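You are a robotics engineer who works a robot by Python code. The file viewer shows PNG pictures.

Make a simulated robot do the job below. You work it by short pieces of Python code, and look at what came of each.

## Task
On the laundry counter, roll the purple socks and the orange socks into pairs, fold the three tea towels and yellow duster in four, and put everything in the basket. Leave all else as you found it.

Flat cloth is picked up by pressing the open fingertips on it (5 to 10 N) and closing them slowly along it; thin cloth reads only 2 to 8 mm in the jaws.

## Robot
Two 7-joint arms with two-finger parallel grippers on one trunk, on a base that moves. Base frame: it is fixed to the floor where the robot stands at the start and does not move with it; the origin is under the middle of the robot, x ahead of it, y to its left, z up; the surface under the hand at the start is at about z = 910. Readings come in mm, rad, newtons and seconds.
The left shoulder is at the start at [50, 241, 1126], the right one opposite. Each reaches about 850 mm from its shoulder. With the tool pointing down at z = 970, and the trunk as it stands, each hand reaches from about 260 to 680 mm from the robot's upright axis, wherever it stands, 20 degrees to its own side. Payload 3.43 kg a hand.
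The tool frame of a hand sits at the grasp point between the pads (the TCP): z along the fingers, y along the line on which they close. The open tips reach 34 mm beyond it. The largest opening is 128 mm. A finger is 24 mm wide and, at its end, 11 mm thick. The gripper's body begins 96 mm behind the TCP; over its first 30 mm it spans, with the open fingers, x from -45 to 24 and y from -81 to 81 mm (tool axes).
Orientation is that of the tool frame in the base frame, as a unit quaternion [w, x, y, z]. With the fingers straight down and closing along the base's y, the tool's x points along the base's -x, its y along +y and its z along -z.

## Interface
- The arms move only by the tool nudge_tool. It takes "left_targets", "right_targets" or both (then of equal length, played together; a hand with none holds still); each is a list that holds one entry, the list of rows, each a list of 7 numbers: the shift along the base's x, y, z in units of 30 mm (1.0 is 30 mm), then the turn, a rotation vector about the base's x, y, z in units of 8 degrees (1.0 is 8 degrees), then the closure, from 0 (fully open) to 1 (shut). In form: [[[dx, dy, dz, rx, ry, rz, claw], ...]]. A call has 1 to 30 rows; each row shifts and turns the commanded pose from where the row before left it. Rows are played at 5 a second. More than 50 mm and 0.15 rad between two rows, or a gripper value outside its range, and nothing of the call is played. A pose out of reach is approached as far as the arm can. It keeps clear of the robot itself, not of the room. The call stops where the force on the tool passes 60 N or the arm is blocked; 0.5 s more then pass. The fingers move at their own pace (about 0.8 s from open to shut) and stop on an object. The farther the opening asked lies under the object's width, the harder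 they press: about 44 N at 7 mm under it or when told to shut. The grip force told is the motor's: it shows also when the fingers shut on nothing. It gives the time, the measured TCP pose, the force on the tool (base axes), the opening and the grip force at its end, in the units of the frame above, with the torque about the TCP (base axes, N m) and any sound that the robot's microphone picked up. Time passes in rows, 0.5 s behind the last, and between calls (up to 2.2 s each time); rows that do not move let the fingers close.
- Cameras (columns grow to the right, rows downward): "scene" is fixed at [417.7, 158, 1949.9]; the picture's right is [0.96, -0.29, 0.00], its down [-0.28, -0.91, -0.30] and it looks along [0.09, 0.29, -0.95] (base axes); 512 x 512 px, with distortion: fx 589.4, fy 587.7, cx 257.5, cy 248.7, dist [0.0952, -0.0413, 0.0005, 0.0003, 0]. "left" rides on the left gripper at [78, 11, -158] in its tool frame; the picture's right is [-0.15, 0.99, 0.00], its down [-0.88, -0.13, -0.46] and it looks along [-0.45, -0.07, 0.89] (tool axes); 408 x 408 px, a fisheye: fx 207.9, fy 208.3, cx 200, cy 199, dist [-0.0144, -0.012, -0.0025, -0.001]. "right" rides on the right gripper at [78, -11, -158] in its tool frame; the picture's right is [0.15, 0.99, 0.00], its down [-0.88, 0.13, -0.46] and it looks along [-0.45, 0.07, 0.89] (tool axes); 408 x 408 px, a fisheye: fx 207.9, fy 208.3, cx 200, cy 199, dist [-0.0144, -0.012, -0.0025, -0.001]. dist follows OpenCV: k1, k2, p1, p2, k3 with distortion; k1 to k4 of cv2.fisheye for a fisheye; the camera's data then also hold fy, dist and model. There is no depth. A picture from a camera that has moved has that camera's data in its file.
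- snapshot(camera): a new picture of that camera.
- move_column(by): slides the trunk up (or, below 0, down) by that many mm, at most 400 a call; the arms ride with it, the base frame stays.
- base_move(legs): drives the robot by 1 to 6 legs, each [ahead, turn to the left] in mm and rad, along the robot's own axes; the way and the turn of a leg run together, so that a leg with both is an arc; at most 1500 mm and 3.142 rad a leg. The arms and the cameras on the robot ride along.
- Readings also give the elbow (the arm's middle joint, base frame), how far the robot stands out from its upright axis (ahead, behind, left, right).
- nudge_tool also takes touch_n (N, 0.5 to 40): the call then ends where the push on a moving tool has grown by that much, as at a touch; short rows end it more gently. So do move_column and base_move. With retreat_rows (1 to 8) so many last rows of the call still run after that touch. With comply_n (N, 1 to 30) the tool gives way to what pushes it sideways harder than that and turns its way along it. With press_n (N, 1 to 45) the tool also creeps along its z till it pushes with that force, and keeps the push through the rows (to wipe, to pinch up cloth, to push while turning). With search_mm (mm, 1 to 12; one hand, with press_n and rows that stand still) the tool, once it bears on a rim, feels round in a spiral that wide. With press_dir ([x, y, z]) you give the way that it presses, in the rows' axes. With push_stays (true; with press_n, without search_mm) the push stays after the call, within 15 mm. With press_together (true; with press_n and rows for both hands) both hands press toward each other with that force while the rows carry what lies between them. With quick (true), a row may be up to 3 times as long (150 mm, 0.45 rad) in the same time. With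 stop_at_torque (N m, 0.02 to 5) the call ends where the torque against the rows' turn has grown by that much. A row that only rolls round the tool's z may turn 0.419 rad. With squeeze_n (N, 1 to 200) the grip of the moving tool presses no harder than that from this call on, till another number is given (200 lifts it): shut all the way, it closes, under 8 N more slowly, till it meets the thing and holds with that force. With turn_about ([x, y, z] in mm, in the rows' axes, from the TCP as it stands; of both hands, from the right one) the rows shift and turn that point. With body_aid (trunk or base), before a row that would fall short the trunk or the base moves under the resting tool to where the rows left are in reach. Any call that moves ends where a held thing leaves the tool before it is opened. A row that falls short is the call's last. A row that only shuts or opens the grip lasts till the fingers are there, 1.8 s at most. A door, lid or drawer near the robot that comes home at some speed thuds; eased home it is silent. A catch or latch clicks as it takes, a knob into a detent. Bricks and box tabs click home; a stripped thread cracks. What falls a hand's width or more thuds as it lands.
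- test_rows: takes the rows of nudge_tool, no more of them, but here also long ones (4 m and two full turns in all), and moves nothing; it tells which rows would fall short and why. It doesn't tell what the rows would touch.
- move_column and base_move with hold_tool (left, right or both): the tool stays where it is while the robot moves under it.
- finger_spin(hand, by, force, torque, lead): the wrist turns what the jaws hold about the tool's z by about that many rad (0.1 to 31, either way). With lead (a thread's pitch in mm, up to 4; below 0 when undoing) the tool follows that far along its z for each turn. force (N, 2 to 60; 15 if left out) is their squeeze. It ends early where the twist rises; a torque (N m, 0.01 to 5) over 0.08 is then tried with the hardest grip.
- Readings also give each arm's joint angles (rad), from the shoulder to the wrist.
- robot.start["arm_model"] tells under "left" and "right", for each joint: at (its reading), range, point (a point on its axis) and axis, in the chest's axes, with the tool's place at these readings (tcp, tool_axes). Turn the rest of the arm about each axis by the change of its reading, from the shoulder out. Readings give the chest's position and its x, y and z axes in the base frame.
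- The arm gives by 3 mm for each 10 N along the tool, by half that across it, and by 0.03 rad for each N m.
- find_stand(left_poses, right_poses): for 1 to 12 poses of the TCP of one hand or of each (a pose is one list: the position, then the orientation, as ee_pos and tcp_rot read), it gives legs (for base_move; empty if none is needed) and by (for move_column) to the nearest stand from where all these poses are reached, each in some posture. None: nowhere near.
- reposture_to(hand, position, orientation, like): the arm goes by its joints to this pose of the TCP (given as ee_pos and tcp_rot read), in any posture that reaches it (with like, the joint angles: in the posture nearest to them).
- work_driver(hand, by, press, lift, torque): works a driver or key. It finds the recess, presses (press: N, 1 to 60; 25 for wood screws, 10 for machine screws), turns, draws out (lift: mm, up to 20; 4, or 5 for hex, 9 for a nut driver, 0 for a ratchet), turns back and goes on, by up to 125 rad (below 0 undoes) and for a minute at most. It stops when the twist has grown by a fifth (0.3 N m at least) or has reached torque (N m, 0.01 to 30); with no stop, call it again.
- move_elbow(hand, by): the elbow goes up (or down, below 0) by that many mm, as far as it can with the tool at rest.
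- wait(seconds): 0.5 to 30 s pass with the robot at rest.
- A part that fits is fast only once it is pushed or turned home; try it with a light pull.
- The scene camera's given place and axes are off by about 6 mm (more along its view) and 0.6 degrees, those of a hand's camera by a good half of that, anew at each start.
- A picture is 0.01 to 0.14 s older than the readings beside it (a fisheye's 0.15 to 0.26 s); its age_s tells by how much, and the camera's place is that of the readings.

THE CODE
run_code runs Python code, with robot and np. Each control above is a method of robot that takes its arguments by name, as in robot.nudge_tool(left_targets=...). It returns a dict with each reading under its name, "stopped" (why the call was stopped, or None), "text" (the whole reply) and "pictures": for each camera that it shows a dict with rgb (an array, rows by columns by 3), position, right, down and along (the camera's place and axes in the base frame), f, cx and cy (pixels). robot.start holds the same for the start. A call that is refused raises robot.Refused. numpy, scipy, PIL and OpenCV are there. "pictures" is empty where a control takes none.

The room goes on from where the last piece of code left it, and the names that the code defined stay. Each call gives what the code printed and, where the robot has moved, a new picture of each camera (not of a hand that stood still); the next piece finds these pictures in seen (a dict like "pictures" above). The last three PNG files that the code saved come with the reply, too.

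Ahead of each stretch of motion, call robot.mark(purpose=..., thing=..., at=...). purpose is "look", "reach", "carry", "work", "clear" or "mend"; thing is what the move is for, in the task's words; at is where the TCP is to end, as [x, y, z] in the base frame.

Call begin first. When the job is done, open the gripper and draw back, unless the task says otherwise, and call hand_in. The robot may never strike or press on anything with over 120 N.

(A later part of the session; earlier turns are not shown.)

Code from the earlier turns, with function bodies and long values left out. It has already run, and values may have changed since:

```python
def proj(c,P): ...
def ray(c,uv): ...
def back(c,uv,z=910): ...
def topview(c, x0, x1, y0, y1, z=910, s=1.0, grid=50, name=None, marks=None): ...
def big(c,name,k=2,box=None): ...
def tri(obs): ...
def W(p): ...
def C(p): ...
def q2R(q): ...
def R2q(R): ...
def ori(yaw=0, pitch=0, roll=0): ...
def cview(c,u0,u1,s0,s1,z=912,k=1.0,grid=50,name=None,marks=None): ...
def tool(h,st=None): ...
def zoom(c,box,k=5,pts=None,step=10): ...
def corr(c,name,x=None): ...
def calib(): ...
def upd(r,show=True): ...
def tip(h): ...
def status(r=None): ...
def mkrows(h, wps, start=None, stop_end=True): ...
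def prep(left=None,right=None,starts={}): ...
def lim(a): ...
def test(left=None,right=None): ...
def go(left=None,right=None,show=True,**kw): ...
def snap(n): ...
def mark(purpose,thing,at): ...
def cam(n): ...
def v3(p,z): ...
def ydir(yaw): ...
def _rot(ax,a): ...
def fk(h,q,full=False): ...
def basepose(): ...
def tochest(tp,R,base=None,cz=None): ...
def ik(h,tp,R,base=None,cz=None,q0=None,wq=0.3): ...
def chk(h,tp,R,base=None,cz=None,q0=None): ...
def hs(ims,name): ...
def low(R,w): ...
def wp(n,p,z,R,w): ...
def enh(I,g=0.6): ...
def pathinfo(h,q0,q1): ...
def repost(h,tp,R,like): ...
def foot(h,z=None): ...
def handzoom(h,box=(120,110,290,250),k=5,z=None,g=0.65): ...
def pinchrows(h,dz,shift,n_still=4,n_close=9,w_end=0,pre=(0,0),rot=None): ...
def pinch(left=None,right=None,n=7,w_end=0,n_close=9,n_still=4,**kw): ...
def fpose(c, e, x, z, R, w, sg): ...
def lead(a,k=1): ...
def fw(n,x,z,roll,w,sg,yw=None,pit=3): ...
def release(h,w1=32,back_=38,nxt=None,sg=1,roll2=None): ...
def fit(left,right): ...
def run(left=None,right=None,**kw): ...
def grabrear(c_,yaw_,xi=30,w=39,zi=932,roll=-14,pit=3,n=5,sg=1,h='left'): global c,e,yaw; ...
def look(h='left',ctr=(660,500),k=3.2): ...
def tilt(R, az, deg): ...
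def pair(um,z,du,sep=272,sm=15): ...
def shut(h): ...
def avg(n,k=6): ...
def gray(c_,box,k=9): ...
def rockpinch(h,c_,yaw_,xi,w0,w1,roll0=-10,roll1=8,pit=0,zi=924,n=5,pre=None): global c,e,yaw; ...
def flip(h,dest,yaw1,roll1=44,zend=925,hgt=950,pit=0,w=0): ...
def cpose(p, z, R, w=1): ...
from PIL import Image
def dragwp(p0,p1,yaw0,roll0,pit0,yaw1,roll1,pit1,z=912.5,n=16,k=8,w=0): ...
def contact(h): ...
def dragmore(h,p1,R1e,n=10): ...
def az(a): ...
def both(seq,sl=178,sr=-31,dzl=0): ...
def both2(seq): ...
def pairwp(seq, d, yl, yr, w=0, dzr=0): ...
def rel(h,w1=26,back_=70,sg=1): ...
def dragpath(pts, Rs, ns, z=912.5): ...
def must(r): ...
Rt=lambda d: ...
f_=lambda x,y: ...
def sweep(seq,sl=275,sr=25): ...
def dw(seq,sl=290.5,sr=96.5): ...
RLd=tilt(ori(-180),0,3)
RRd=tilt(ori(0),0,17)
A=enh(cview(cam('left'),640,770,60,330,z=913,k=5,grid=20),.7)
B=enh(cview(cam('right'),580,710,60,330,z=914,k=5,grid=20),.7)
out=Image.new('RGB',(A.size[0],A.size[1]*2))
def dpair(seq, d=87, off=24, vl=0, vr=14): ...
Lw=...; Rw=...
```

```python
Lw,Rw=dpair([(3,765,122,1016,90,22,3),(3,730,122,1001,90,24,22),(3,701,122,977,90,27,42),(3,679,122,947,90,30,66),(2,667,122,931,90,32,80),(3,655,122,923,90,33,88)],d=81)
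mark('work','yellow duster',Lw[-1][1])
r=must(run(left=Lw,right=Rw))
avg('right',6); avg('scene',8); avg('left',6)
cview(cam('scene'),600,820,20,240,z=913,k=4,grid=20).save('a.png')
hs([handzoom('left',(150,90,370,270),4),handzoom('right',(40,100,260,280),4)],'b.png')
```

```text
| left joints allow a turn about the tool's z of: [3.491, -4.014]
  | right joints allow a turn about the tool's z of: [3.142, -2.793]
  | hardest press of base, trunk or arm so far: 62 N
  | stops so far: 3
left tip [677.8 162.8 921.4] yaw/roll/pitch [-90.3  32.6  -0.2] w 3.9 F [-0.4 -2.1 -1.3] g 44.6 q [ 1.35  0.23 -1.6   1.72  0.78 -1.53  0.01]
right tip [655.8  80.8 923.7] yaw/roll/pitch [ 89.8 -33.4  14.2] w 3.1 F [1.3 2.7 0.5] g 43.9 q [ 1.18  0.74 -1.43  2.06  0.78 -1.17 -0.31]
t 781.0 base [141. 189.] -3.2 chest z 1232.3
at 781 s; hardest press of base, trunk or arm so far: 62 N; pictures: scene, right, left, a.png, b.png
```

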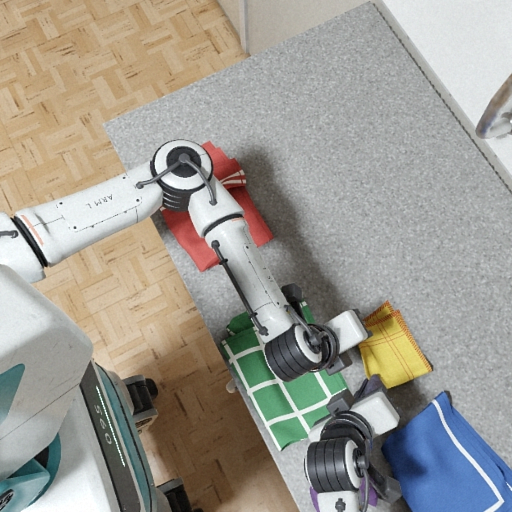

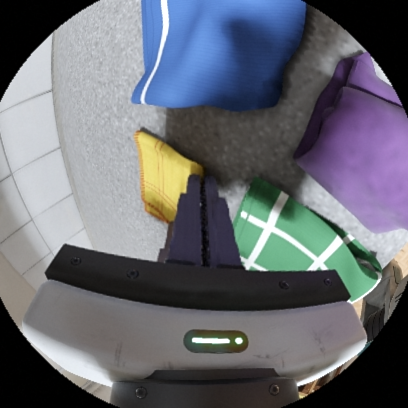

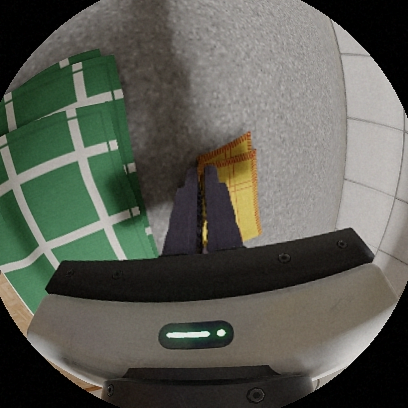

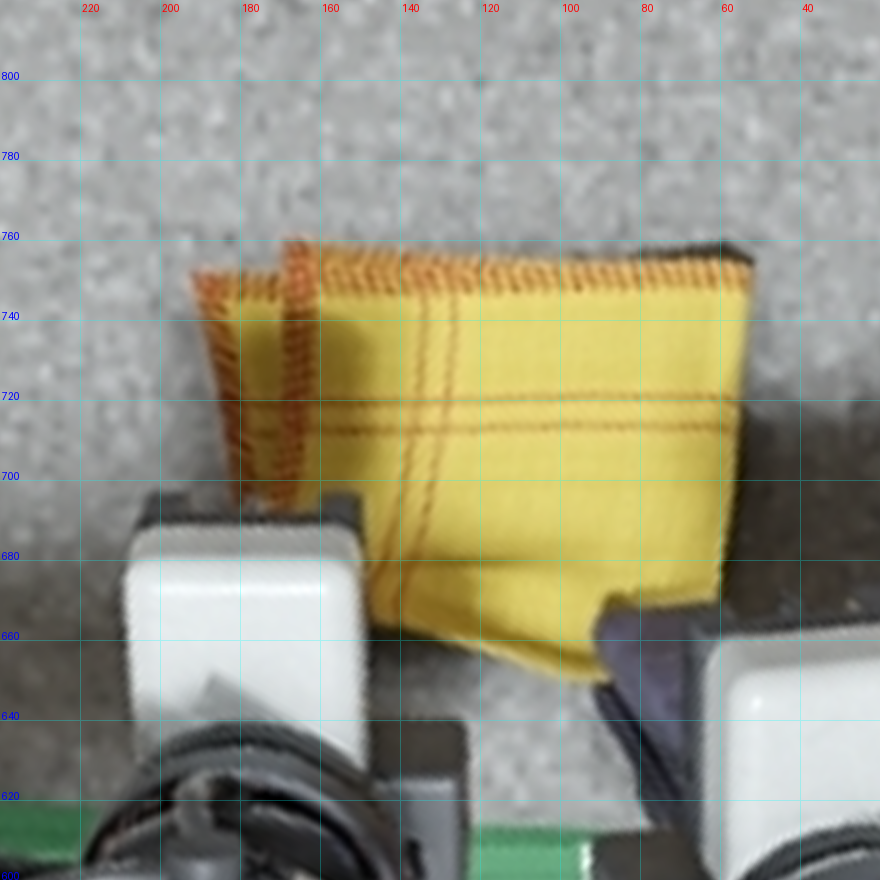

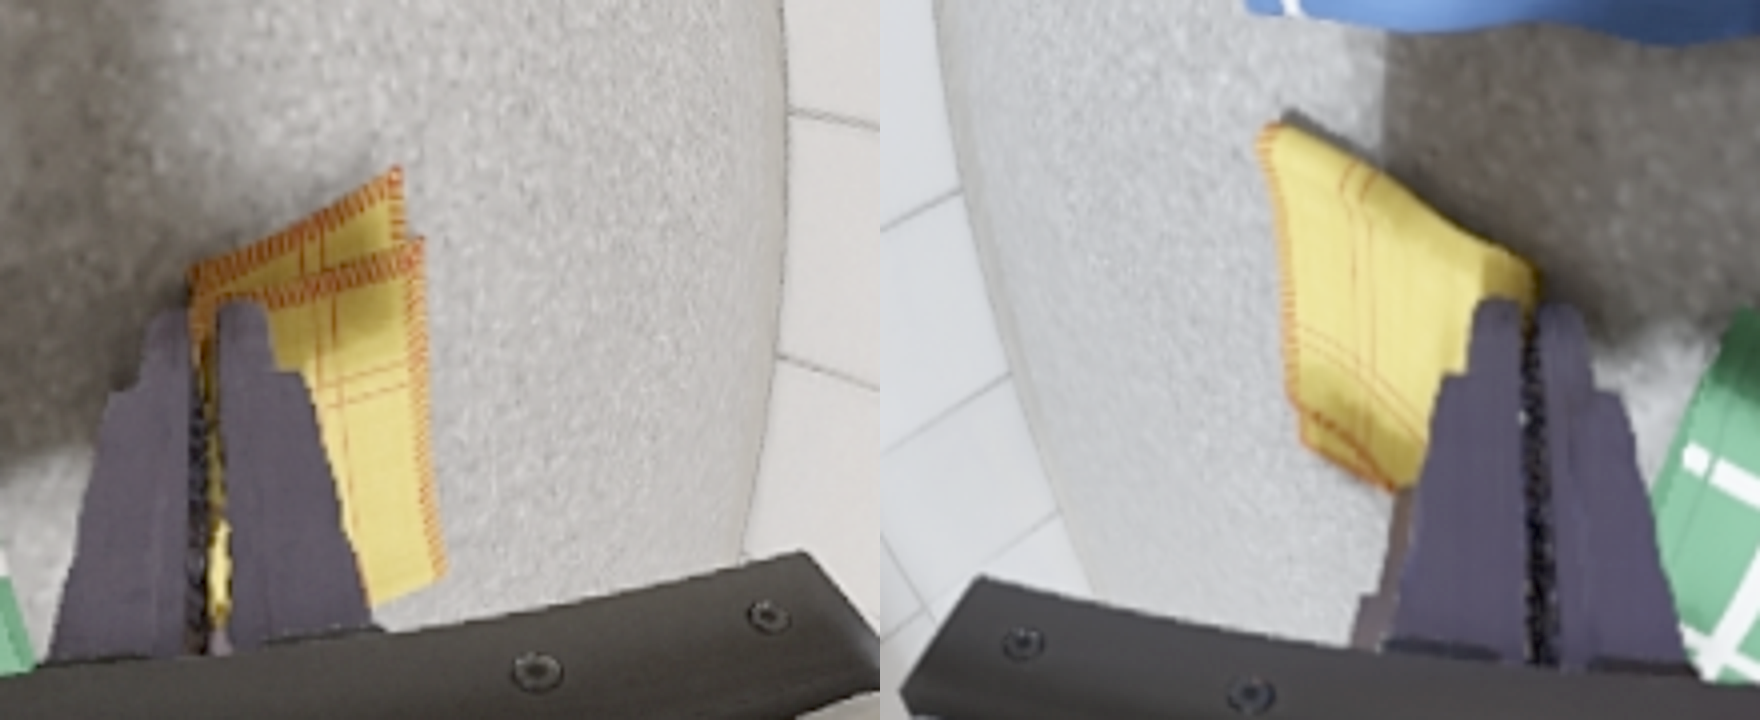

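```python
Lw=rel('left',24,70,1); Rw=rel('right',22,70,-1)
a=Lw[0][1]; b=Rw[0][1]
Lw=[Lw[0],(4,a+[-38,2,26],None,28),(6,(590,235,1030),tilt(ori(-90),0,15),50)]
Rw=[Rw[0],(4,b+[-24,-2,30],None,26),(6,(570,20,1030),tilt(ori(90),0,12),50)]
mark('clear','yellow duster',(590,235,1030))
r=must(run(left=Lw,right=Rw,ld=1))
avg('right',6); avg('scene',8); avg('left',6)
cview(cam('scene'),420,820,-100,660,z=915,k=2.2,grid=50).save('a.png')
hs([enh(cview(cam('left'),600,800,20,220,z=914,k=4,grid=20),.8),enh(cview(cam('right'),600,800,20,220,z=914,k=4,grid=20),.8)],'b.png')
```

```text
| left joints allow a turn about the tool's z of: [2.967, -3.142]
  | right joints allow a turn about the tool's z of: [3.316, -2.618]
  | hardest press of base, trunk or arm so far: 62 N
  | stops so far: 3
left tip [ 589.8  236.  1031. ] yaw/roll/pitch [-89.8  15.3  -0.1] w 49.9 F [-1.6  0.5 -1.4] g 0.0 q [ 1.56  0.45 -1.36  1.97  1.37 -1.76 -0.04]
right tip [ 569.5   18.5 1029.4] yaw/roll/pitch [ 90.2 -12.   -0.7] w 49.7 F [-0.5  0.8 -1.5] g 0.1 q [ 1.52  0.71 -1.3   2.07  1.44 -1.75 -0.31]
t 784.1 base [141. 189.] -3.2 chest z 1232.3
at 784 s; hardest press of base, trunk or arm so far: 62 N; pictures: scene, right, left, a.png, b.png
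```

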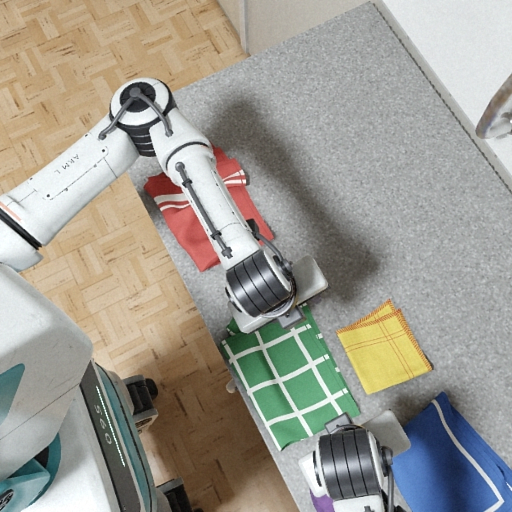

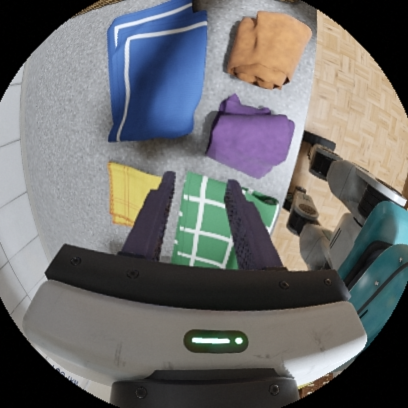

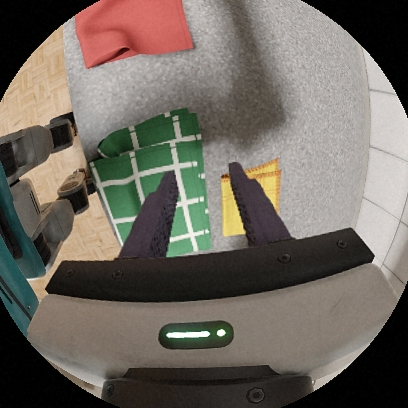

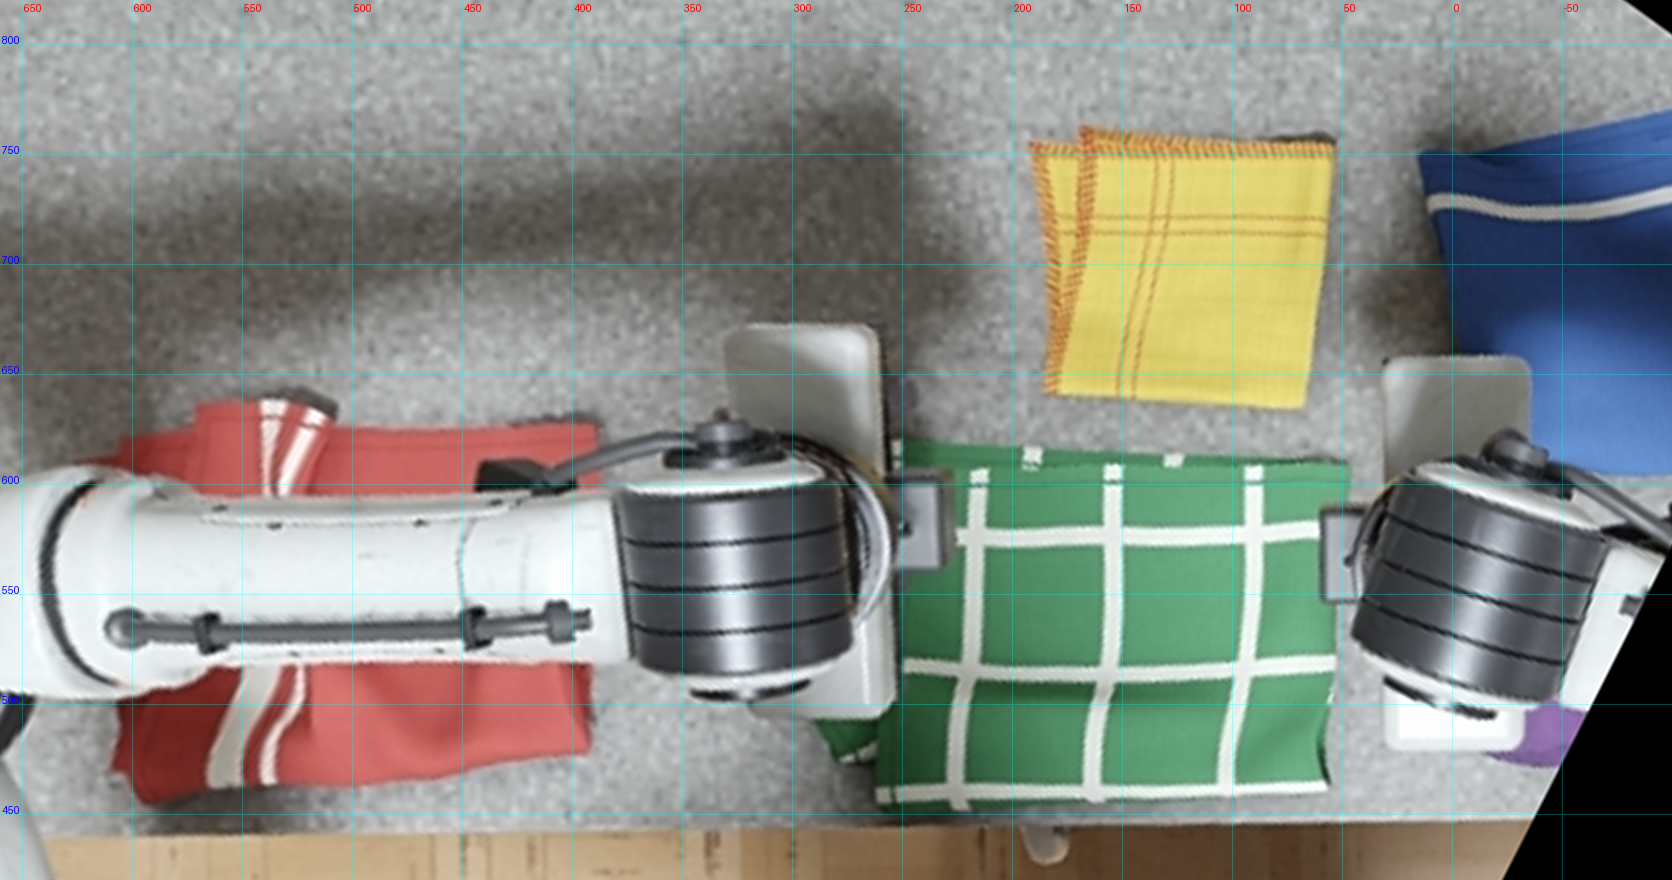

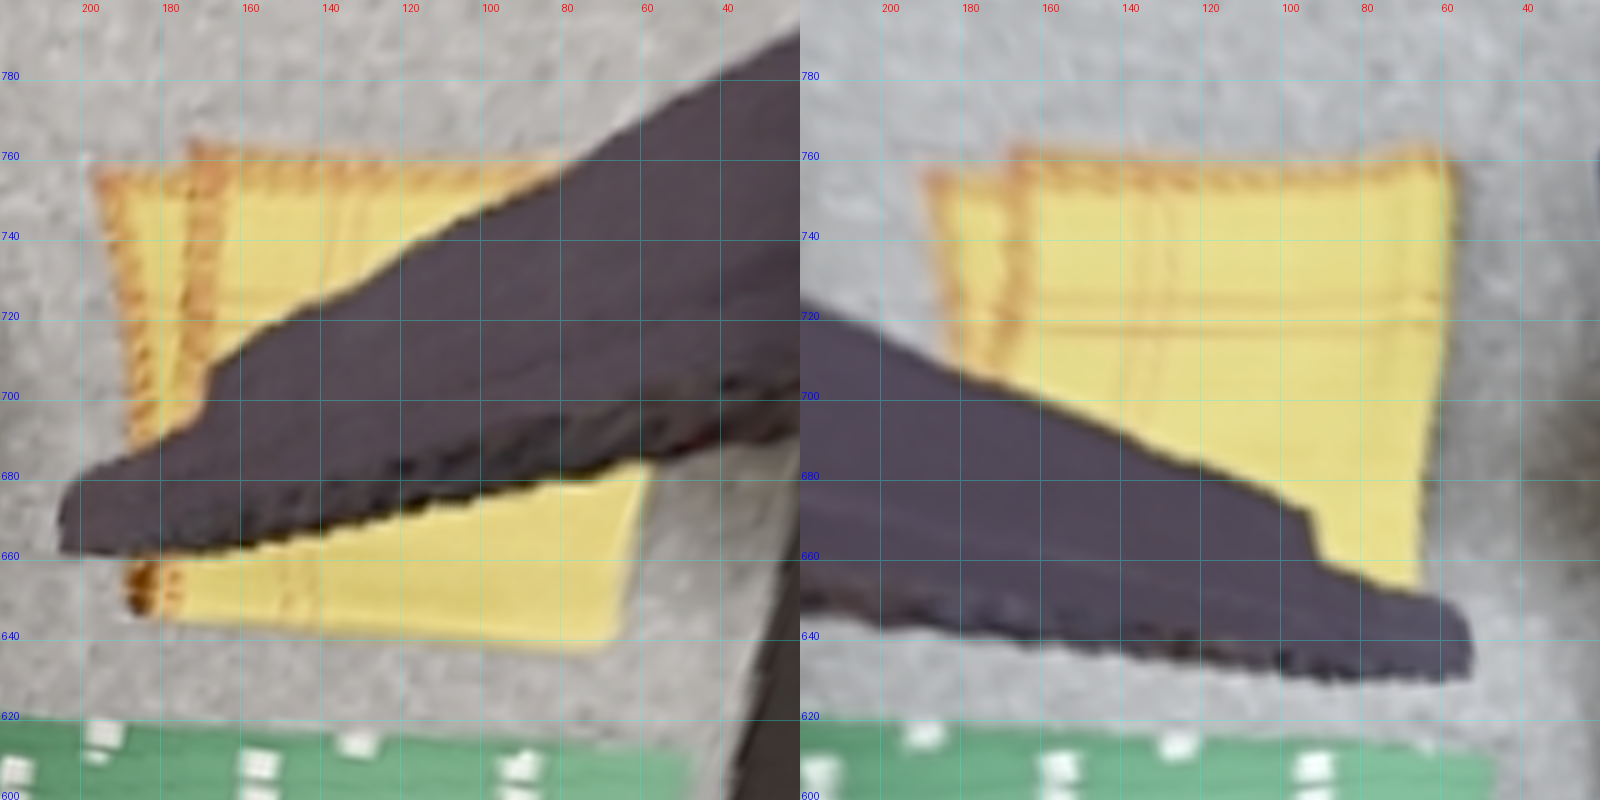

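```python
def tryset(name,base,items):
    out=[]
    for h,p_,R_ in items:
        q0=[1.5,0.45,-1.55,1.6,1.4,-1.5,-0.4]
        q,e=ik(h,p_,R_,base=base,q0=q0); out.append('%s q2 %.2f q4 %.2f q7 %.2f e %.1f'%(h[0],q[1],q[3],q[6],e))
    print(name,base,' | '.join(out))
for B in ((160,-70),(160,-110)):
    for hd in (35,45): tryset('green',B+(hd,),[('left',(478,272,914),tilt(ori(-90),0,4)),('right',(480,78,914),tilt(ori(90),0,4))])
    for hd in (20,30): tryset('duster',B+(hd,),[('left',(655,170,914),tilt(tilt(ori(-90),-90,7),0,4)),('right',(652,85,914),tilt(tilt(ori(90),90,7),0,4))])
    for hd in (0,10): tryset('blue',B+(hd,),[('left',(635,-25,914),tilt(ori(-90),0,4)),('right',(640,-195,914),tilt(ori(90),0,4))])
    for hd in (-40,-48,-55):
        tryset('start',B+(hd,),[('left',(745,-525,1070),tilt(ori(-180),-90,22)),('right',(565,-525,1070),tilt(ori(0),-90,22))])
        tryset('end  ',B+(hd,),[('left',(745,-365,930),tilt(ori(-180),-90,22)),('right',(565,-365,930),tilt(ori(0),-90,22))])
avg('right',8); Image.fromarray(cam('right')['rgb']).resize((1020,1020),Image.BICUBIC).save('a.png')
```

```text
green (160, -70, 35) l q2 0.55 q4 1.78 q7 -0.94 e 0.0 | r q2 0.43 q4 2.08 q7 0.69 e 0.0
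green (160, -70, 45) l q2 0.30 q4 1.58 q7 -1.07 e 0.0 | r q2 0.63 q4 2.24 q7 0.81 e 0.0
duster (160, -70, 20) l q2 0.33 q4 1.27 q7 -0.99 e 0.0 | r q2 0.30 q4 1.46 q7 -0.06 e 0.0
duster (160, -70, 30) l q2 0.03 q4 0.98 q7 -1.16 e 0.0 | r q2 0.57 q4 1.67 q7 0.06 e 0.0
blue (160, -70, 0) l q2 0.34 q4 1.60 q7 -0.30 e 0.0 | r q2 0.57 q4 1.71 q7 -0.42 e 0.0
blue (160, -70, 10) l q2 0.09 q4 1.39 q7 -0.44 e 0.0 | r q2 0.83 q4 1.90 q7 -0.32 e 0.0
start (160, -70, -40) l q2 -0.15 q4 0.13 q7 -2.16 e 27.7 | r q2 0.09 q4 1.06 q7 0.23 e 0.0
end   (160, -70, -40) l q2 0.56 q4 1.20 q7 -1.83 e 0.0 | r q2 -0.14 q4 1.21 q7 0.63 e 0.0
start (160, -70, -48) l q2 -0.00 q4 0.14 q7 -2.16 e 0.8 | r q2 -0.17 q4 0.79 q7 0.08 e 0.1
end   (160, -70, -48) l q2 0.81 q4 1.40 q7 -1.74 e 0.0 | r q2 -0.34 q4 1.01 q7 0.50 e 0.1
start (160, -70, -55) l q2 0.42 q4 0.74 q7 -1.86 e 0.0 | r q2 -0.38 q4 0.55 q7 -0.06 e 6.8
end   (160, -70, -55) l q2 1.03 q4 1.54 q7 -1.68 e 0.0 | r q2 -0.38 q4 1.06 q7 0.46 e 26.3
green (160, -110, 35) l q2 0.61 q4 1.72 q7 -1.06 e 0.0 | r q2 0.32 q4 1.93 q7 0.65 e 0.0
green (160, -110, 45) l q2 0.34 q4 1.51 q7 -1.18 e 0.0 | r q2 0.53 q4 2.09 q7 0.78 e 0.0
duster (160, -110, 20) l q2 0.40 q4 1.25 q7 -1.08 e 0.0 | r q2 0.17 q4 1.31 q7 -0.08 e 0.0
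duster (160, -110, 30) l q2 0.08 q4 0.94 q7 -1.25 e 0.0 | r q2 0.44 q4 1.53 q7 0.05 e 0.0
blue (160, -110, 0) l q2 0.46 q4 1.68 q7 -0.34 e 0.0 | r q2 0.45 q4 1.65 q7 -0.36 e 0.0
blue (160, -110, 10) l q2 0.20 q4 1.47 q7 -0.47 e 0.0 | r q2 0.71 q4 1.85 q7 -0.25 e 0.0
start (160, -110, -40) l q2 -0.10 q4 0.14 q7 -2.20 e 3.2 | r q2 0.04 q4 1.12 q7 0.33 e 0.0
end   (160, -110, -40) l q2 0.70 q4 1.36 q7 -1.81 e 0.0 | r q2 -0.23 q4 1.19 q7 0.69 e 0.0
start (160, -110, -48) l q2 0.34 q4 0.76 q7 -1.88 e 0.0 | r q2 -0.19 q4 0.88 q7 0.19 e 0.1
end   (160, -110, -48) l q2 0.94 q4 1.53 q7 -1.73 e 0.0 | r q2 -0.38 q4 1.07 q7 0.58 e 8.0
start (160, -110, -55) l q2 0.59 q4 1.01 q7 -1.76 e 0.0 | r q2 -0.38 q4 0.68 q7 0.07 e 6.2
end   (160, -110, -55) l q2 1.16 q4 1.66 q7 -1.69 e 0.0 | r q2 -0.38 q4 1.17 q7 0.56 e 40.6
at 784 s; hardest press of base, trunk or arm so far: 62 N; pictures: a.png
```

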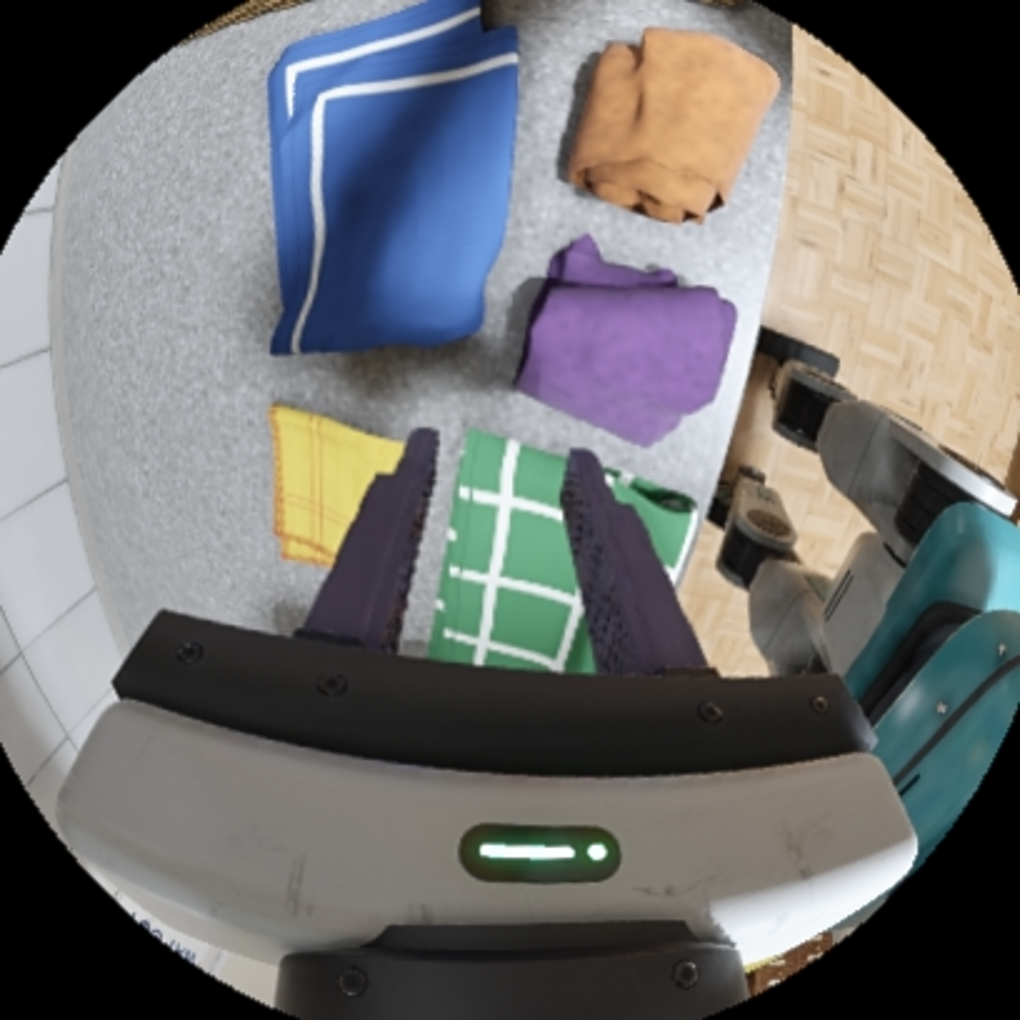

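```python
def marg(base,items):
    res_=[]
    for h,p_,R_ in items:
        q,e=ik(h,p_,R_,base=base,q0=[1.5,0.45,-1.55,1.6,1.4,-1.5,-0.4]); res_.append((q[1],q[3],e))
    res_=np.array(res_); return 'q2min %.2f q4 %.2f..%.2f e %.0f'%(res_[:,0].min(),res_[:,1].min(),res_[:,1].max(),res_[:,2].max())
lay1=[('left',(745,-325,1060),tilt(ori(-90),0,25)),('right',(745,-505,1060),tilt(ori(90),0,25)),('left',(585,-325,930),tilt(ori(-90),0,20)),('right',(585,-505,930),tilt(ori(90),0,20))]
lay2=[('left',(735,-520,1060),tilt(ori(-180),-70,20)),('right',(555,-520,1060),tilt(ori(0),-70,20)),('left',(735,-365,930),tilt(ori(-180),-80,15)),('right',(555,-365,930),tilt(ori(0),-80,15))]
for B in ((162,-110),(162,-150),(162,-190),(160,-230)):
    print(B)
    for hd in (-18,-24,-30,-36,-42): print('  ',hd,'lay1',marg(B+(hd,),lay1),'   lay2',marg(B+(hd,),lay2))
    for hd in (38,45,52): print('   green',hd,marg(B+(hd,),[('left',(478,272,914),tilt(ori(-90),0,4)),('right',(480,78,914),tilt(ori(90),0,4))]))
    for hd in (24,28,33): print('   duster',hd,marg(B+(hd,),[('left',(655,170,914),tilt(tilt(ori(-90),-90,4),0,4)),('right',(652,85,914),tilt(tilt(ori(90),90,12),0,4))]))
```

```text
(162, -110)
   -18 lay1 q2min -0.09 q4 0.99..1.89 e 0    lay2 q2min -0.38 q4 0.39..1.83 e 65
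   -24 lay1 q2min 0.05 q4 1.05..1.78 e 0    lay2 q2min -0.38 q4 0.23..1.71 e 41
   -30 lay1 q2min 0.17 q4 0.83..1.69 e 0    lay2 q2min -0.34 q4 0.13..1.59 e 21
   -36 lay1 q2min -0.08 q4 0.53..1.80 e 0    lay2 q2min -0.22 q4 0.18..1.47 e 1
   -42 lay1 q2min -0.36 q4 0.14..1.90 e 11    lay2 q2min -0.14 q4 0.70..1.40 e 0
   green 38 q2min 0.38 q4 1.67..1.98 e 0
   green 45 q2min 0.35 q4 1.52..2.09 e 0
   green 52 q2min 0.17 q4 1.37..2.21 e 0
   duster 24 q2min 0.26 q4 1.16..1.49 e 0
   duster 28 q2min 0.14 q4 1.04..1.58 e 0
   duster 33 q2min -0.02 q4 0.87..1.68 e 0
(162, -150)
   -18 lay1 q2min 0.05 q4 1.20..1.94 e 0    lay2 q2min -0.38 q4 0.33..1.85 e 38
   -24 lay1 q2min 0.17 q4 1.12..1.83 e 0    lay2 q2min -0.38 q4 0.16..1.74 e 16
   -30 lay1 q2min 0.15 q4 0.92..1.85 e 0    lay2 q2min -0.17 q4 0.40..1.62 e 0
   -36 lay1 q2min -0.07 q4 0.67..1.95 e 0    lay2 q2min -0.09 q4 0.77..1.50 e 0
   -42 lay1 q2min -0.38 q4 0.23..2.05 e 3    lay2 q2min -0.23 q4 1.00..1.53 e 0
   green 38 q2min 0.27 q4 1.59..1.82 e 0
   green 45 q2min 0.38 q4 1.44..1.94 e 0
   green 52 q2min 0.19 q4 1.27..2.06 e 0
   duster 24 q2min 0.22 q4 1.12..1.33 e 0
   duster 28 q2min 0.19 q4 1.00..1.43 e 0
   duster 33 q2min 0.02 q4 0.81..1.54 e 0
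(162, -190)
   -18 lay1 q2min 0.17 q4 1.32..1.98 e 0    lay2 q2min -0.38 q4 0.26..1.86 e 12
   -24 lay1 q2min 0.29 q4 1.16..1.90 e 0    lay2 q2min -0.17 q4 0.50..1.75 e 0
   -30 lay1 q2min 0.11 q4 0.98..2.00 e 0    lay2 q2min -0.07 q4 0.82..1.64 e 0
   -36 lay1 q2min -0.10 q4 0.76..2.10 e 0    lay2 q2min -0.19 q4 1.03..1.53 e 0
   -42 lay1 q2min -0.36 q4 0.40..2.19 e 0    lay2 q2min -0.32 q4 1.21..1.65 e 0
   green 38 q2min 0.16 q4 1.49..1.65 e 0
   green 45 q2min 0.31 q4 1.33..1.77 e 0
   green 52 q2min 0.20 q4 1.14..1.90 e 0
   duster 24 q2min 0.08 q4 1.06..1.14 e 0
   duster 28 q2min 0.19 q4 0.93..1.25 e 0
   duster 33 q2min 0.04 q4 0.72..1.37 e 0
(160, -230)
   -18 lay1 q2min 0.30 q4 1.33..2.00 e 0    lay2 q2min -0.19 q4 0.54..1.84 e 0
   -24 lay1 q2min 0.23 q4 1.18..2.04 e 0    lay2 q2min -0.05 q4 0.84..1.73 e 0
   -30 lay1 q2min 0.05 q4 1.00..2.13 e 0    lay2 q2min -0.18 q4 1.05..1.62 e 0
   -36 lay1 q2min -0.15 q4 0.79..2.23 e 0    lay2 q2min -0.30 q4 1.22..1.63 e 0
   -42 lay1 q2min -0.38 q4 0.49..2.32 e 1    lay2 q2min -0.38 q4 1.25..1.74 e 11
   green 38 q2min 0.05 q4 1.37..1.45 e 0
   green 45 q2min 0.21 q4 1.19..1.59 e 0
   green 52 q2min 0.17 q4 0.97..1.72 e 0
   duster 24 q2min -0.09 q4 0.89..0.96 e 0
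   duster 28 q2min 0.04 q4 0.80..1.02 e 0
   duster 33 q2min 0.01 q4 0.54..1.17 e 0
at 784 s; hardest press of base, trunk or arm so far: 62 N; pictures: none, as the robot has not moved
```

```python
mark('reach','red tea towel',(478,585,945))
r=must(upd(robot.base_move(legs=[[0,float(np.radians(32))]]),show=False))
RLr=tilt(ori(-86),4,5); RRr=tilt(ori(94),4,5)
r=must(run(left=[(7,(480,570,985),RLr,56),(4,(475,584,952),RLr,56)],right=[(7,(500,395,990),RRr,50),(4,(490,414,952),RRr,50)]))
avg('right',8); avg('scene',6); avg('left',8)
A=enh(cview(cam('left'),430,580,520,660,z=915,k=6,grid=20,marks=C(foot('left',912))),.7);B=enh(cview(cam('right'),430,580,350,490,z=915,k=6,grid=20,marks=C(foot('right',912))),.7)
hs([A,B],'a.png')
hs([handzoom('left',(120,100,320,270),4),handzoom('right',(90,100,290,270),4)],'b.png')
```

```text
| left joints allow a turn about the tool's z of: [1.92, -4.014]
  | right joints allow a turn about the tool's z of: [2.618, -3.316]
  | hardest press of base, trunk or arm so far: 62 N
  | stops so far: 3
left tip [475.1 583.7 954.2] yaw/roll/pitch [-86.3   5.1   0. ] w 55.9 F [-0.7  0.5 -1.9] g 0.1 q [ 1.39  0.78 -1.37  1.81  1.42 -1.6  -0.98]
right tip [489.6 413.6 954.4] yaw/roll/pitch [94.  -5.3  0.1] w 49.7 F [-1.1 -0.3  0.4] g 0.1 q [ 1.47  0.11 -1.49  1.66  1.39 -1.68  0.39]
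t 789.0 base [144. 191.] 28.3 chest z 1232.3
at 789 s; hardest press of base, trunk or arm so far: 62 N; pictures: scene, right, left, a.png, b.png
```

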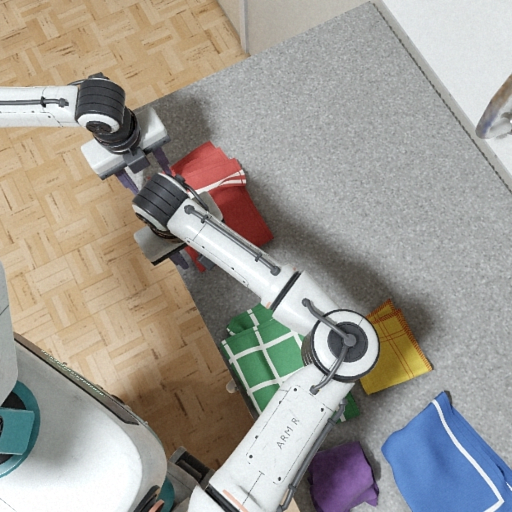

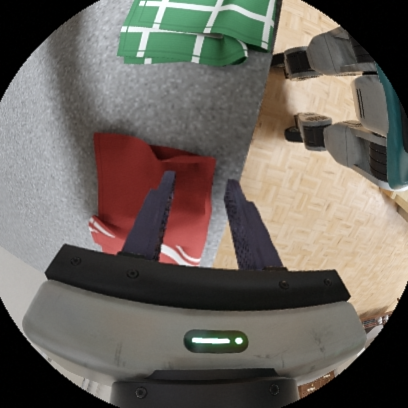

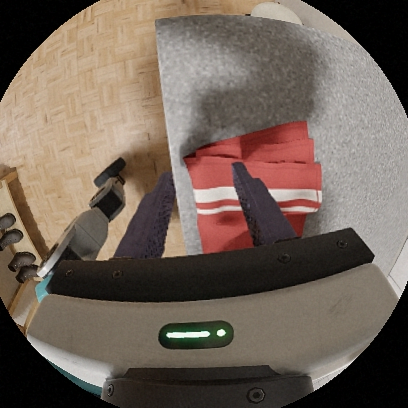

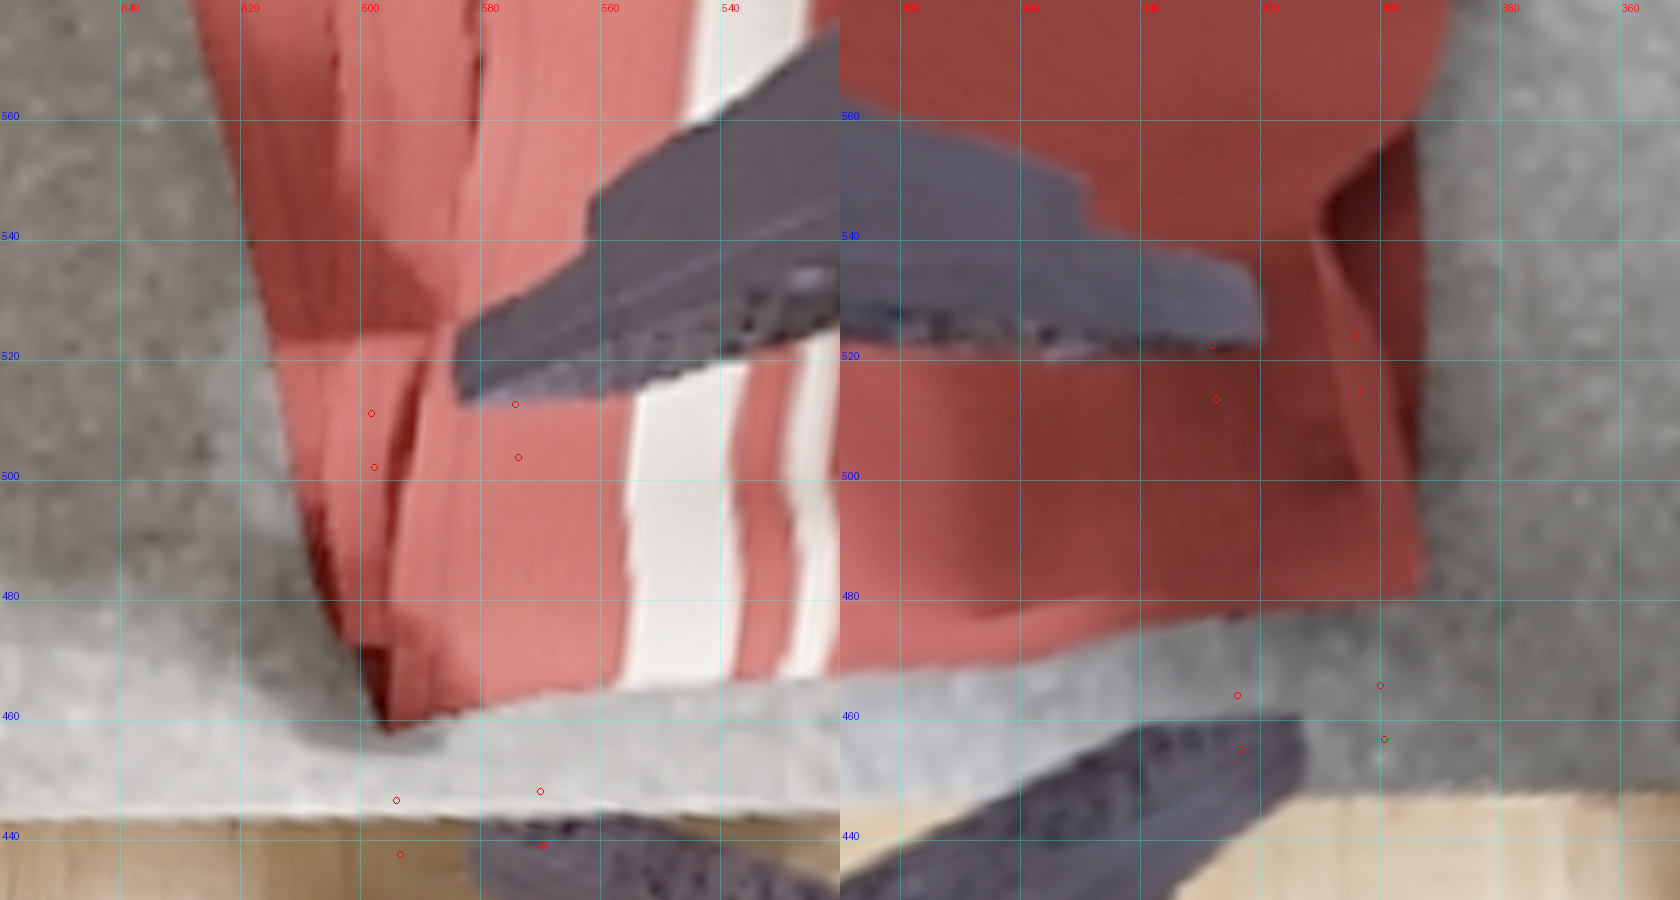

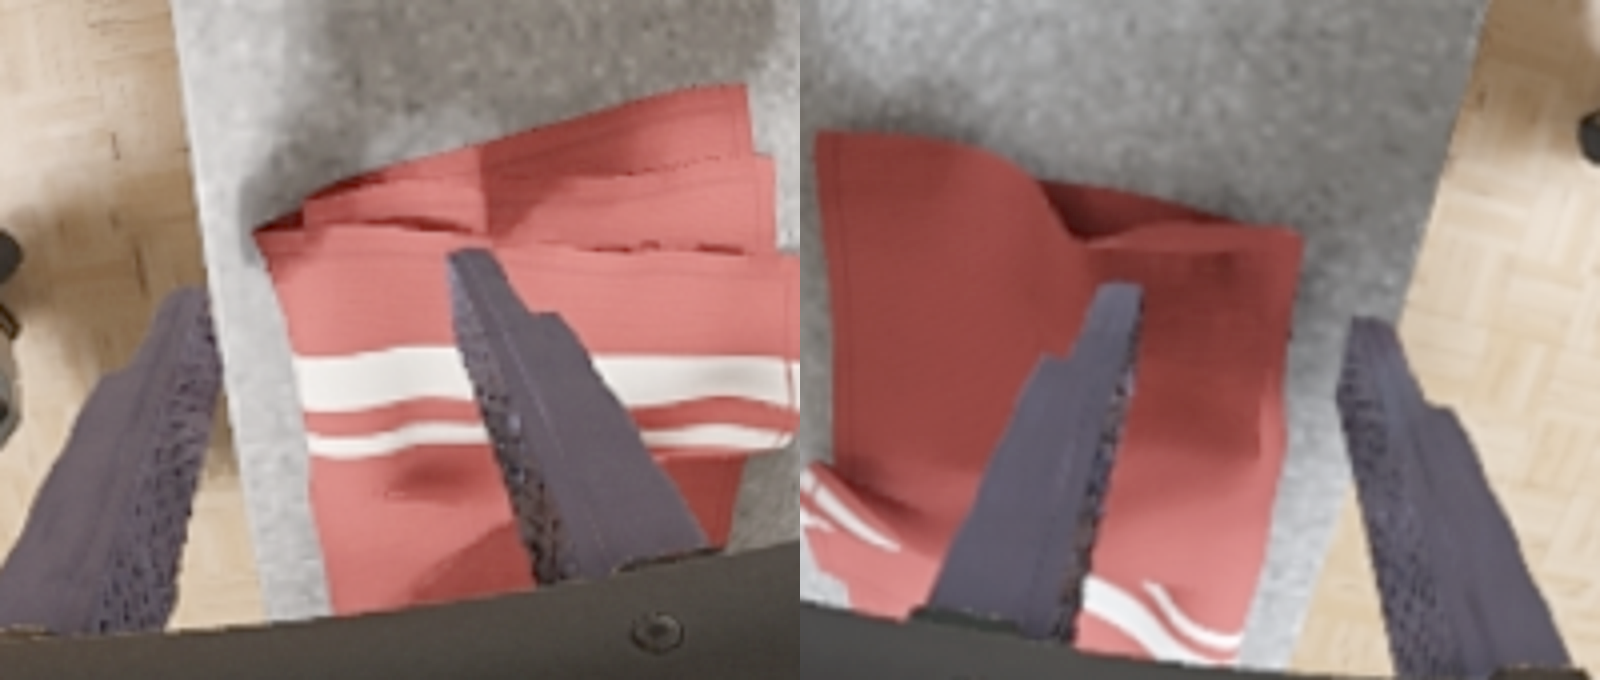

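```python
r=must(run(left=[(5,(477,582,926),RLr,48)],right=[(5,(491,414,926),RRr,40)],ld=1,show=False))
mark('work','red tea towel',(499,584,914))
r=pinch(left=(-10,tuple(22*az(4))),right=(-10,tuple(18*az(4))),n=7,n_still=4,n_close=10)
avg('right',8); avg('scene',6); avg('left',8)
hs([handzoom('left',(140,100,340,270),4),handzoom('right',(70,100,270,270),4)],'b.png')
hs([handzoom('left',(170,140,240,210),11),handzoom('right',(170,145,240,215),11)],'a.png')
```

```text
| left joints allow a turn about the tool's z of: [1.92, -4.189]
  | right joints allow a turn about the tool's z of: [2.793, -3.316]
  | hardest press of base, trunk or arm so far: 62 N
  | stops so far: 3
left tip [498.1 583.3 913.9] yaw/roll/pitch [-85.7   5.4   0.1] w 7.5 F [-2.6 -0.4  7.2] g 16.6 q [ 1.32  0.71 -1.4   1.7   1.34 -1.53 -1.01]
right tip [507.9 417.1 915.7] yaw/roll/pitch [94.2 -4.8  0.5] w 7.3 F [-3.5 -0.9  7.6] g 26.5 q [ 1.41  0.13 -1.54  1.59  1.34 -1.6   0.31]
t 794.2 base [144. 191.] 28.3 chest z 1232.3
at 794 s; hardest press of base, trunk or arm so far: 62 N; pictures: scene, right, left, b.png, a.png
```

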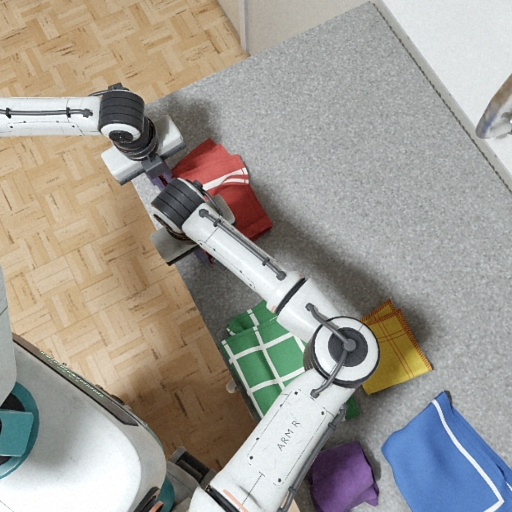

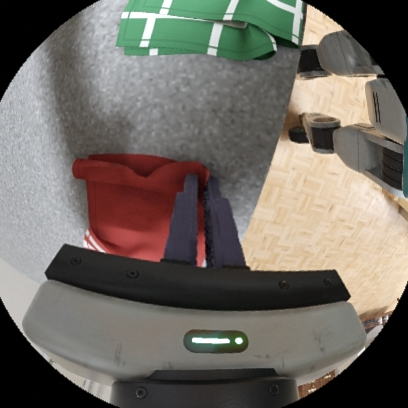

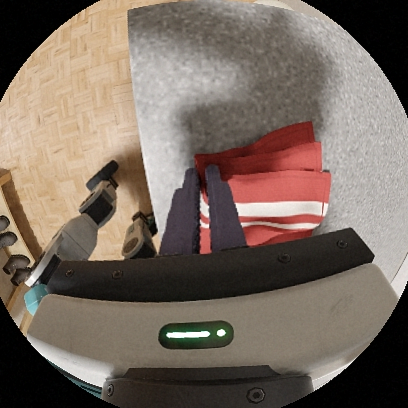

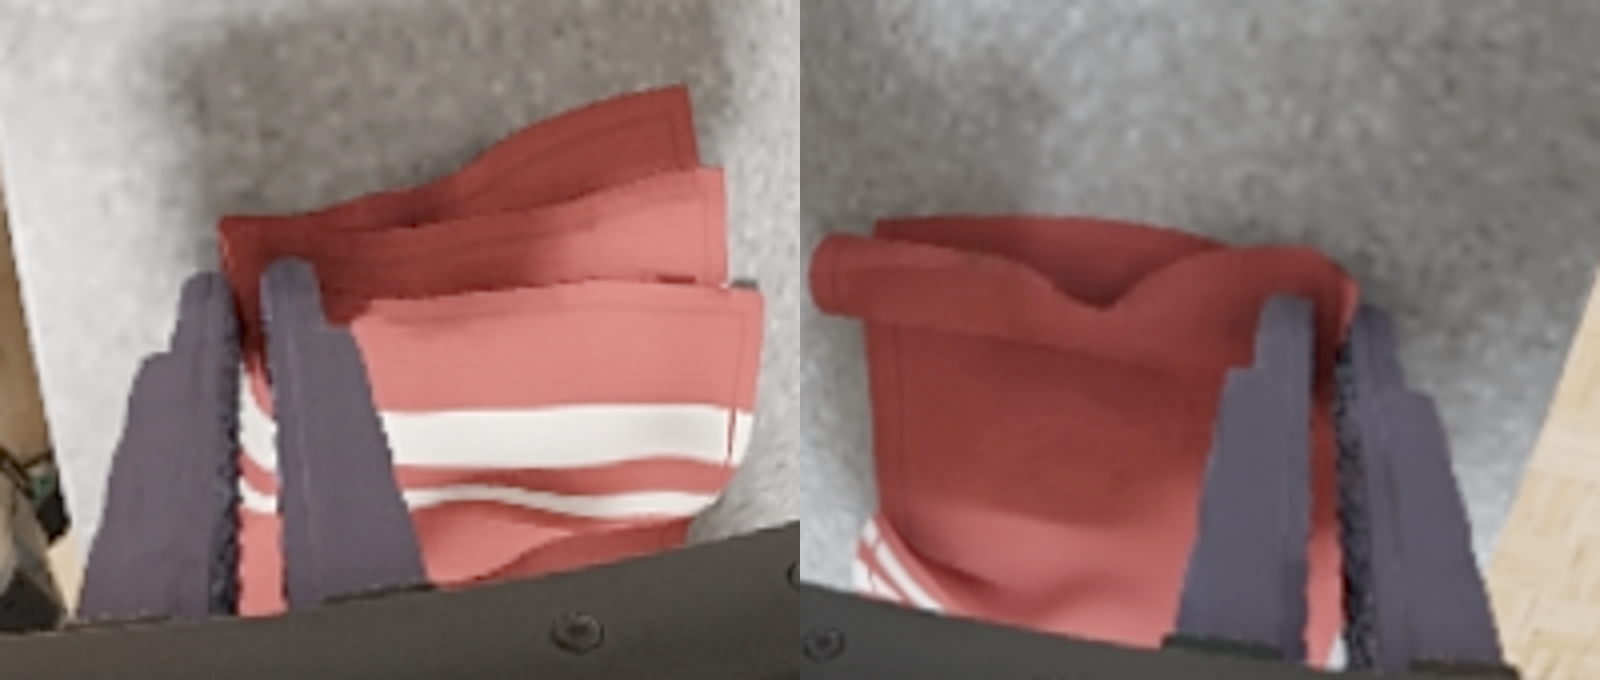

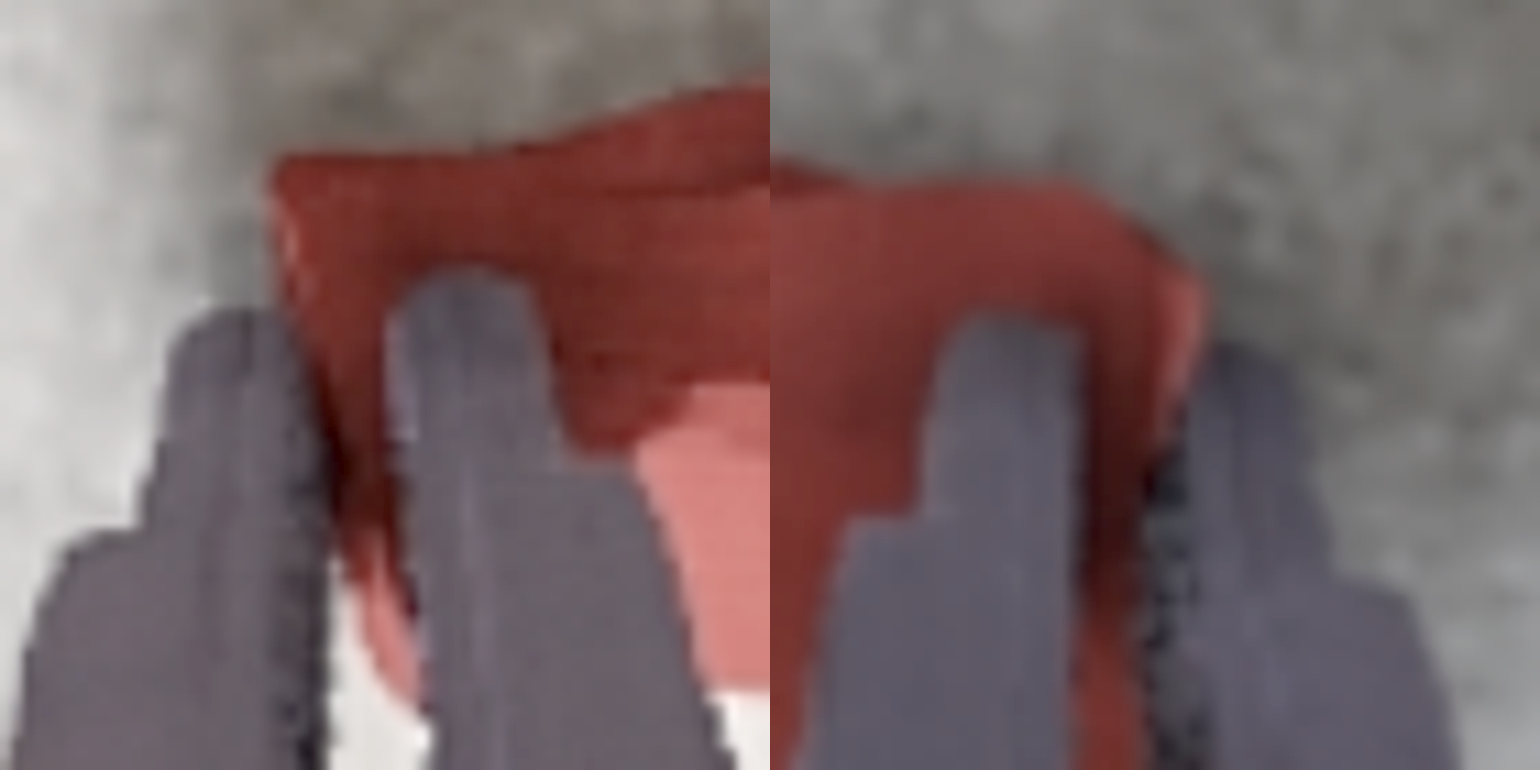

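```python
mark('carry','red tea towel',(510,585,990))
r=must(run(left=[(3,(499,584,930),RLr,0),(6,(515,586,990),RLr,0)],right=[(3,(509,416,930),RRr,0),(6,(526,415,990),RRr,0)]))
avg('right',8); avg('scene',6); avg('left',8)
hs([handzoom('left',(140,100,340,270),4),handzoom('right',(70,100,270,270),4)],'b.png')
```

```text
| left joints allow a turn about the tool's z of: [1.92, -4.014]
  | right joints allow a turn about the tool's z of: [2.793, -3.142]
  | hardest press of base, trunk or arm so far: 62 N
  | stops so far: 3
left tip [516.1 585.7 985.8] yaw/roll/pitch [-86.    4.6  -0. ] w 7.3 F [-1.8 -2.2 -0.5] g 16.0 q [ 1.45  0.65 -1.33  1.62  1.44 -1.67 -1.04]
right tip [527.4 415.  986. ] yaw/roll/pitch [93.9 -4.9 -0.6] w 2.6 F [-2.4  2.5 -0.7] g 44.0 q [ 1.52  0.13 -1.44  1.56  1.44 -1.72  0.26]
t 796.5 base [144. 191.] 28.3 chest z 1232.3
at 797 s; hardest press of base, trunk or arm so far: 62 N; pictures: scene, right, left, b.png
```

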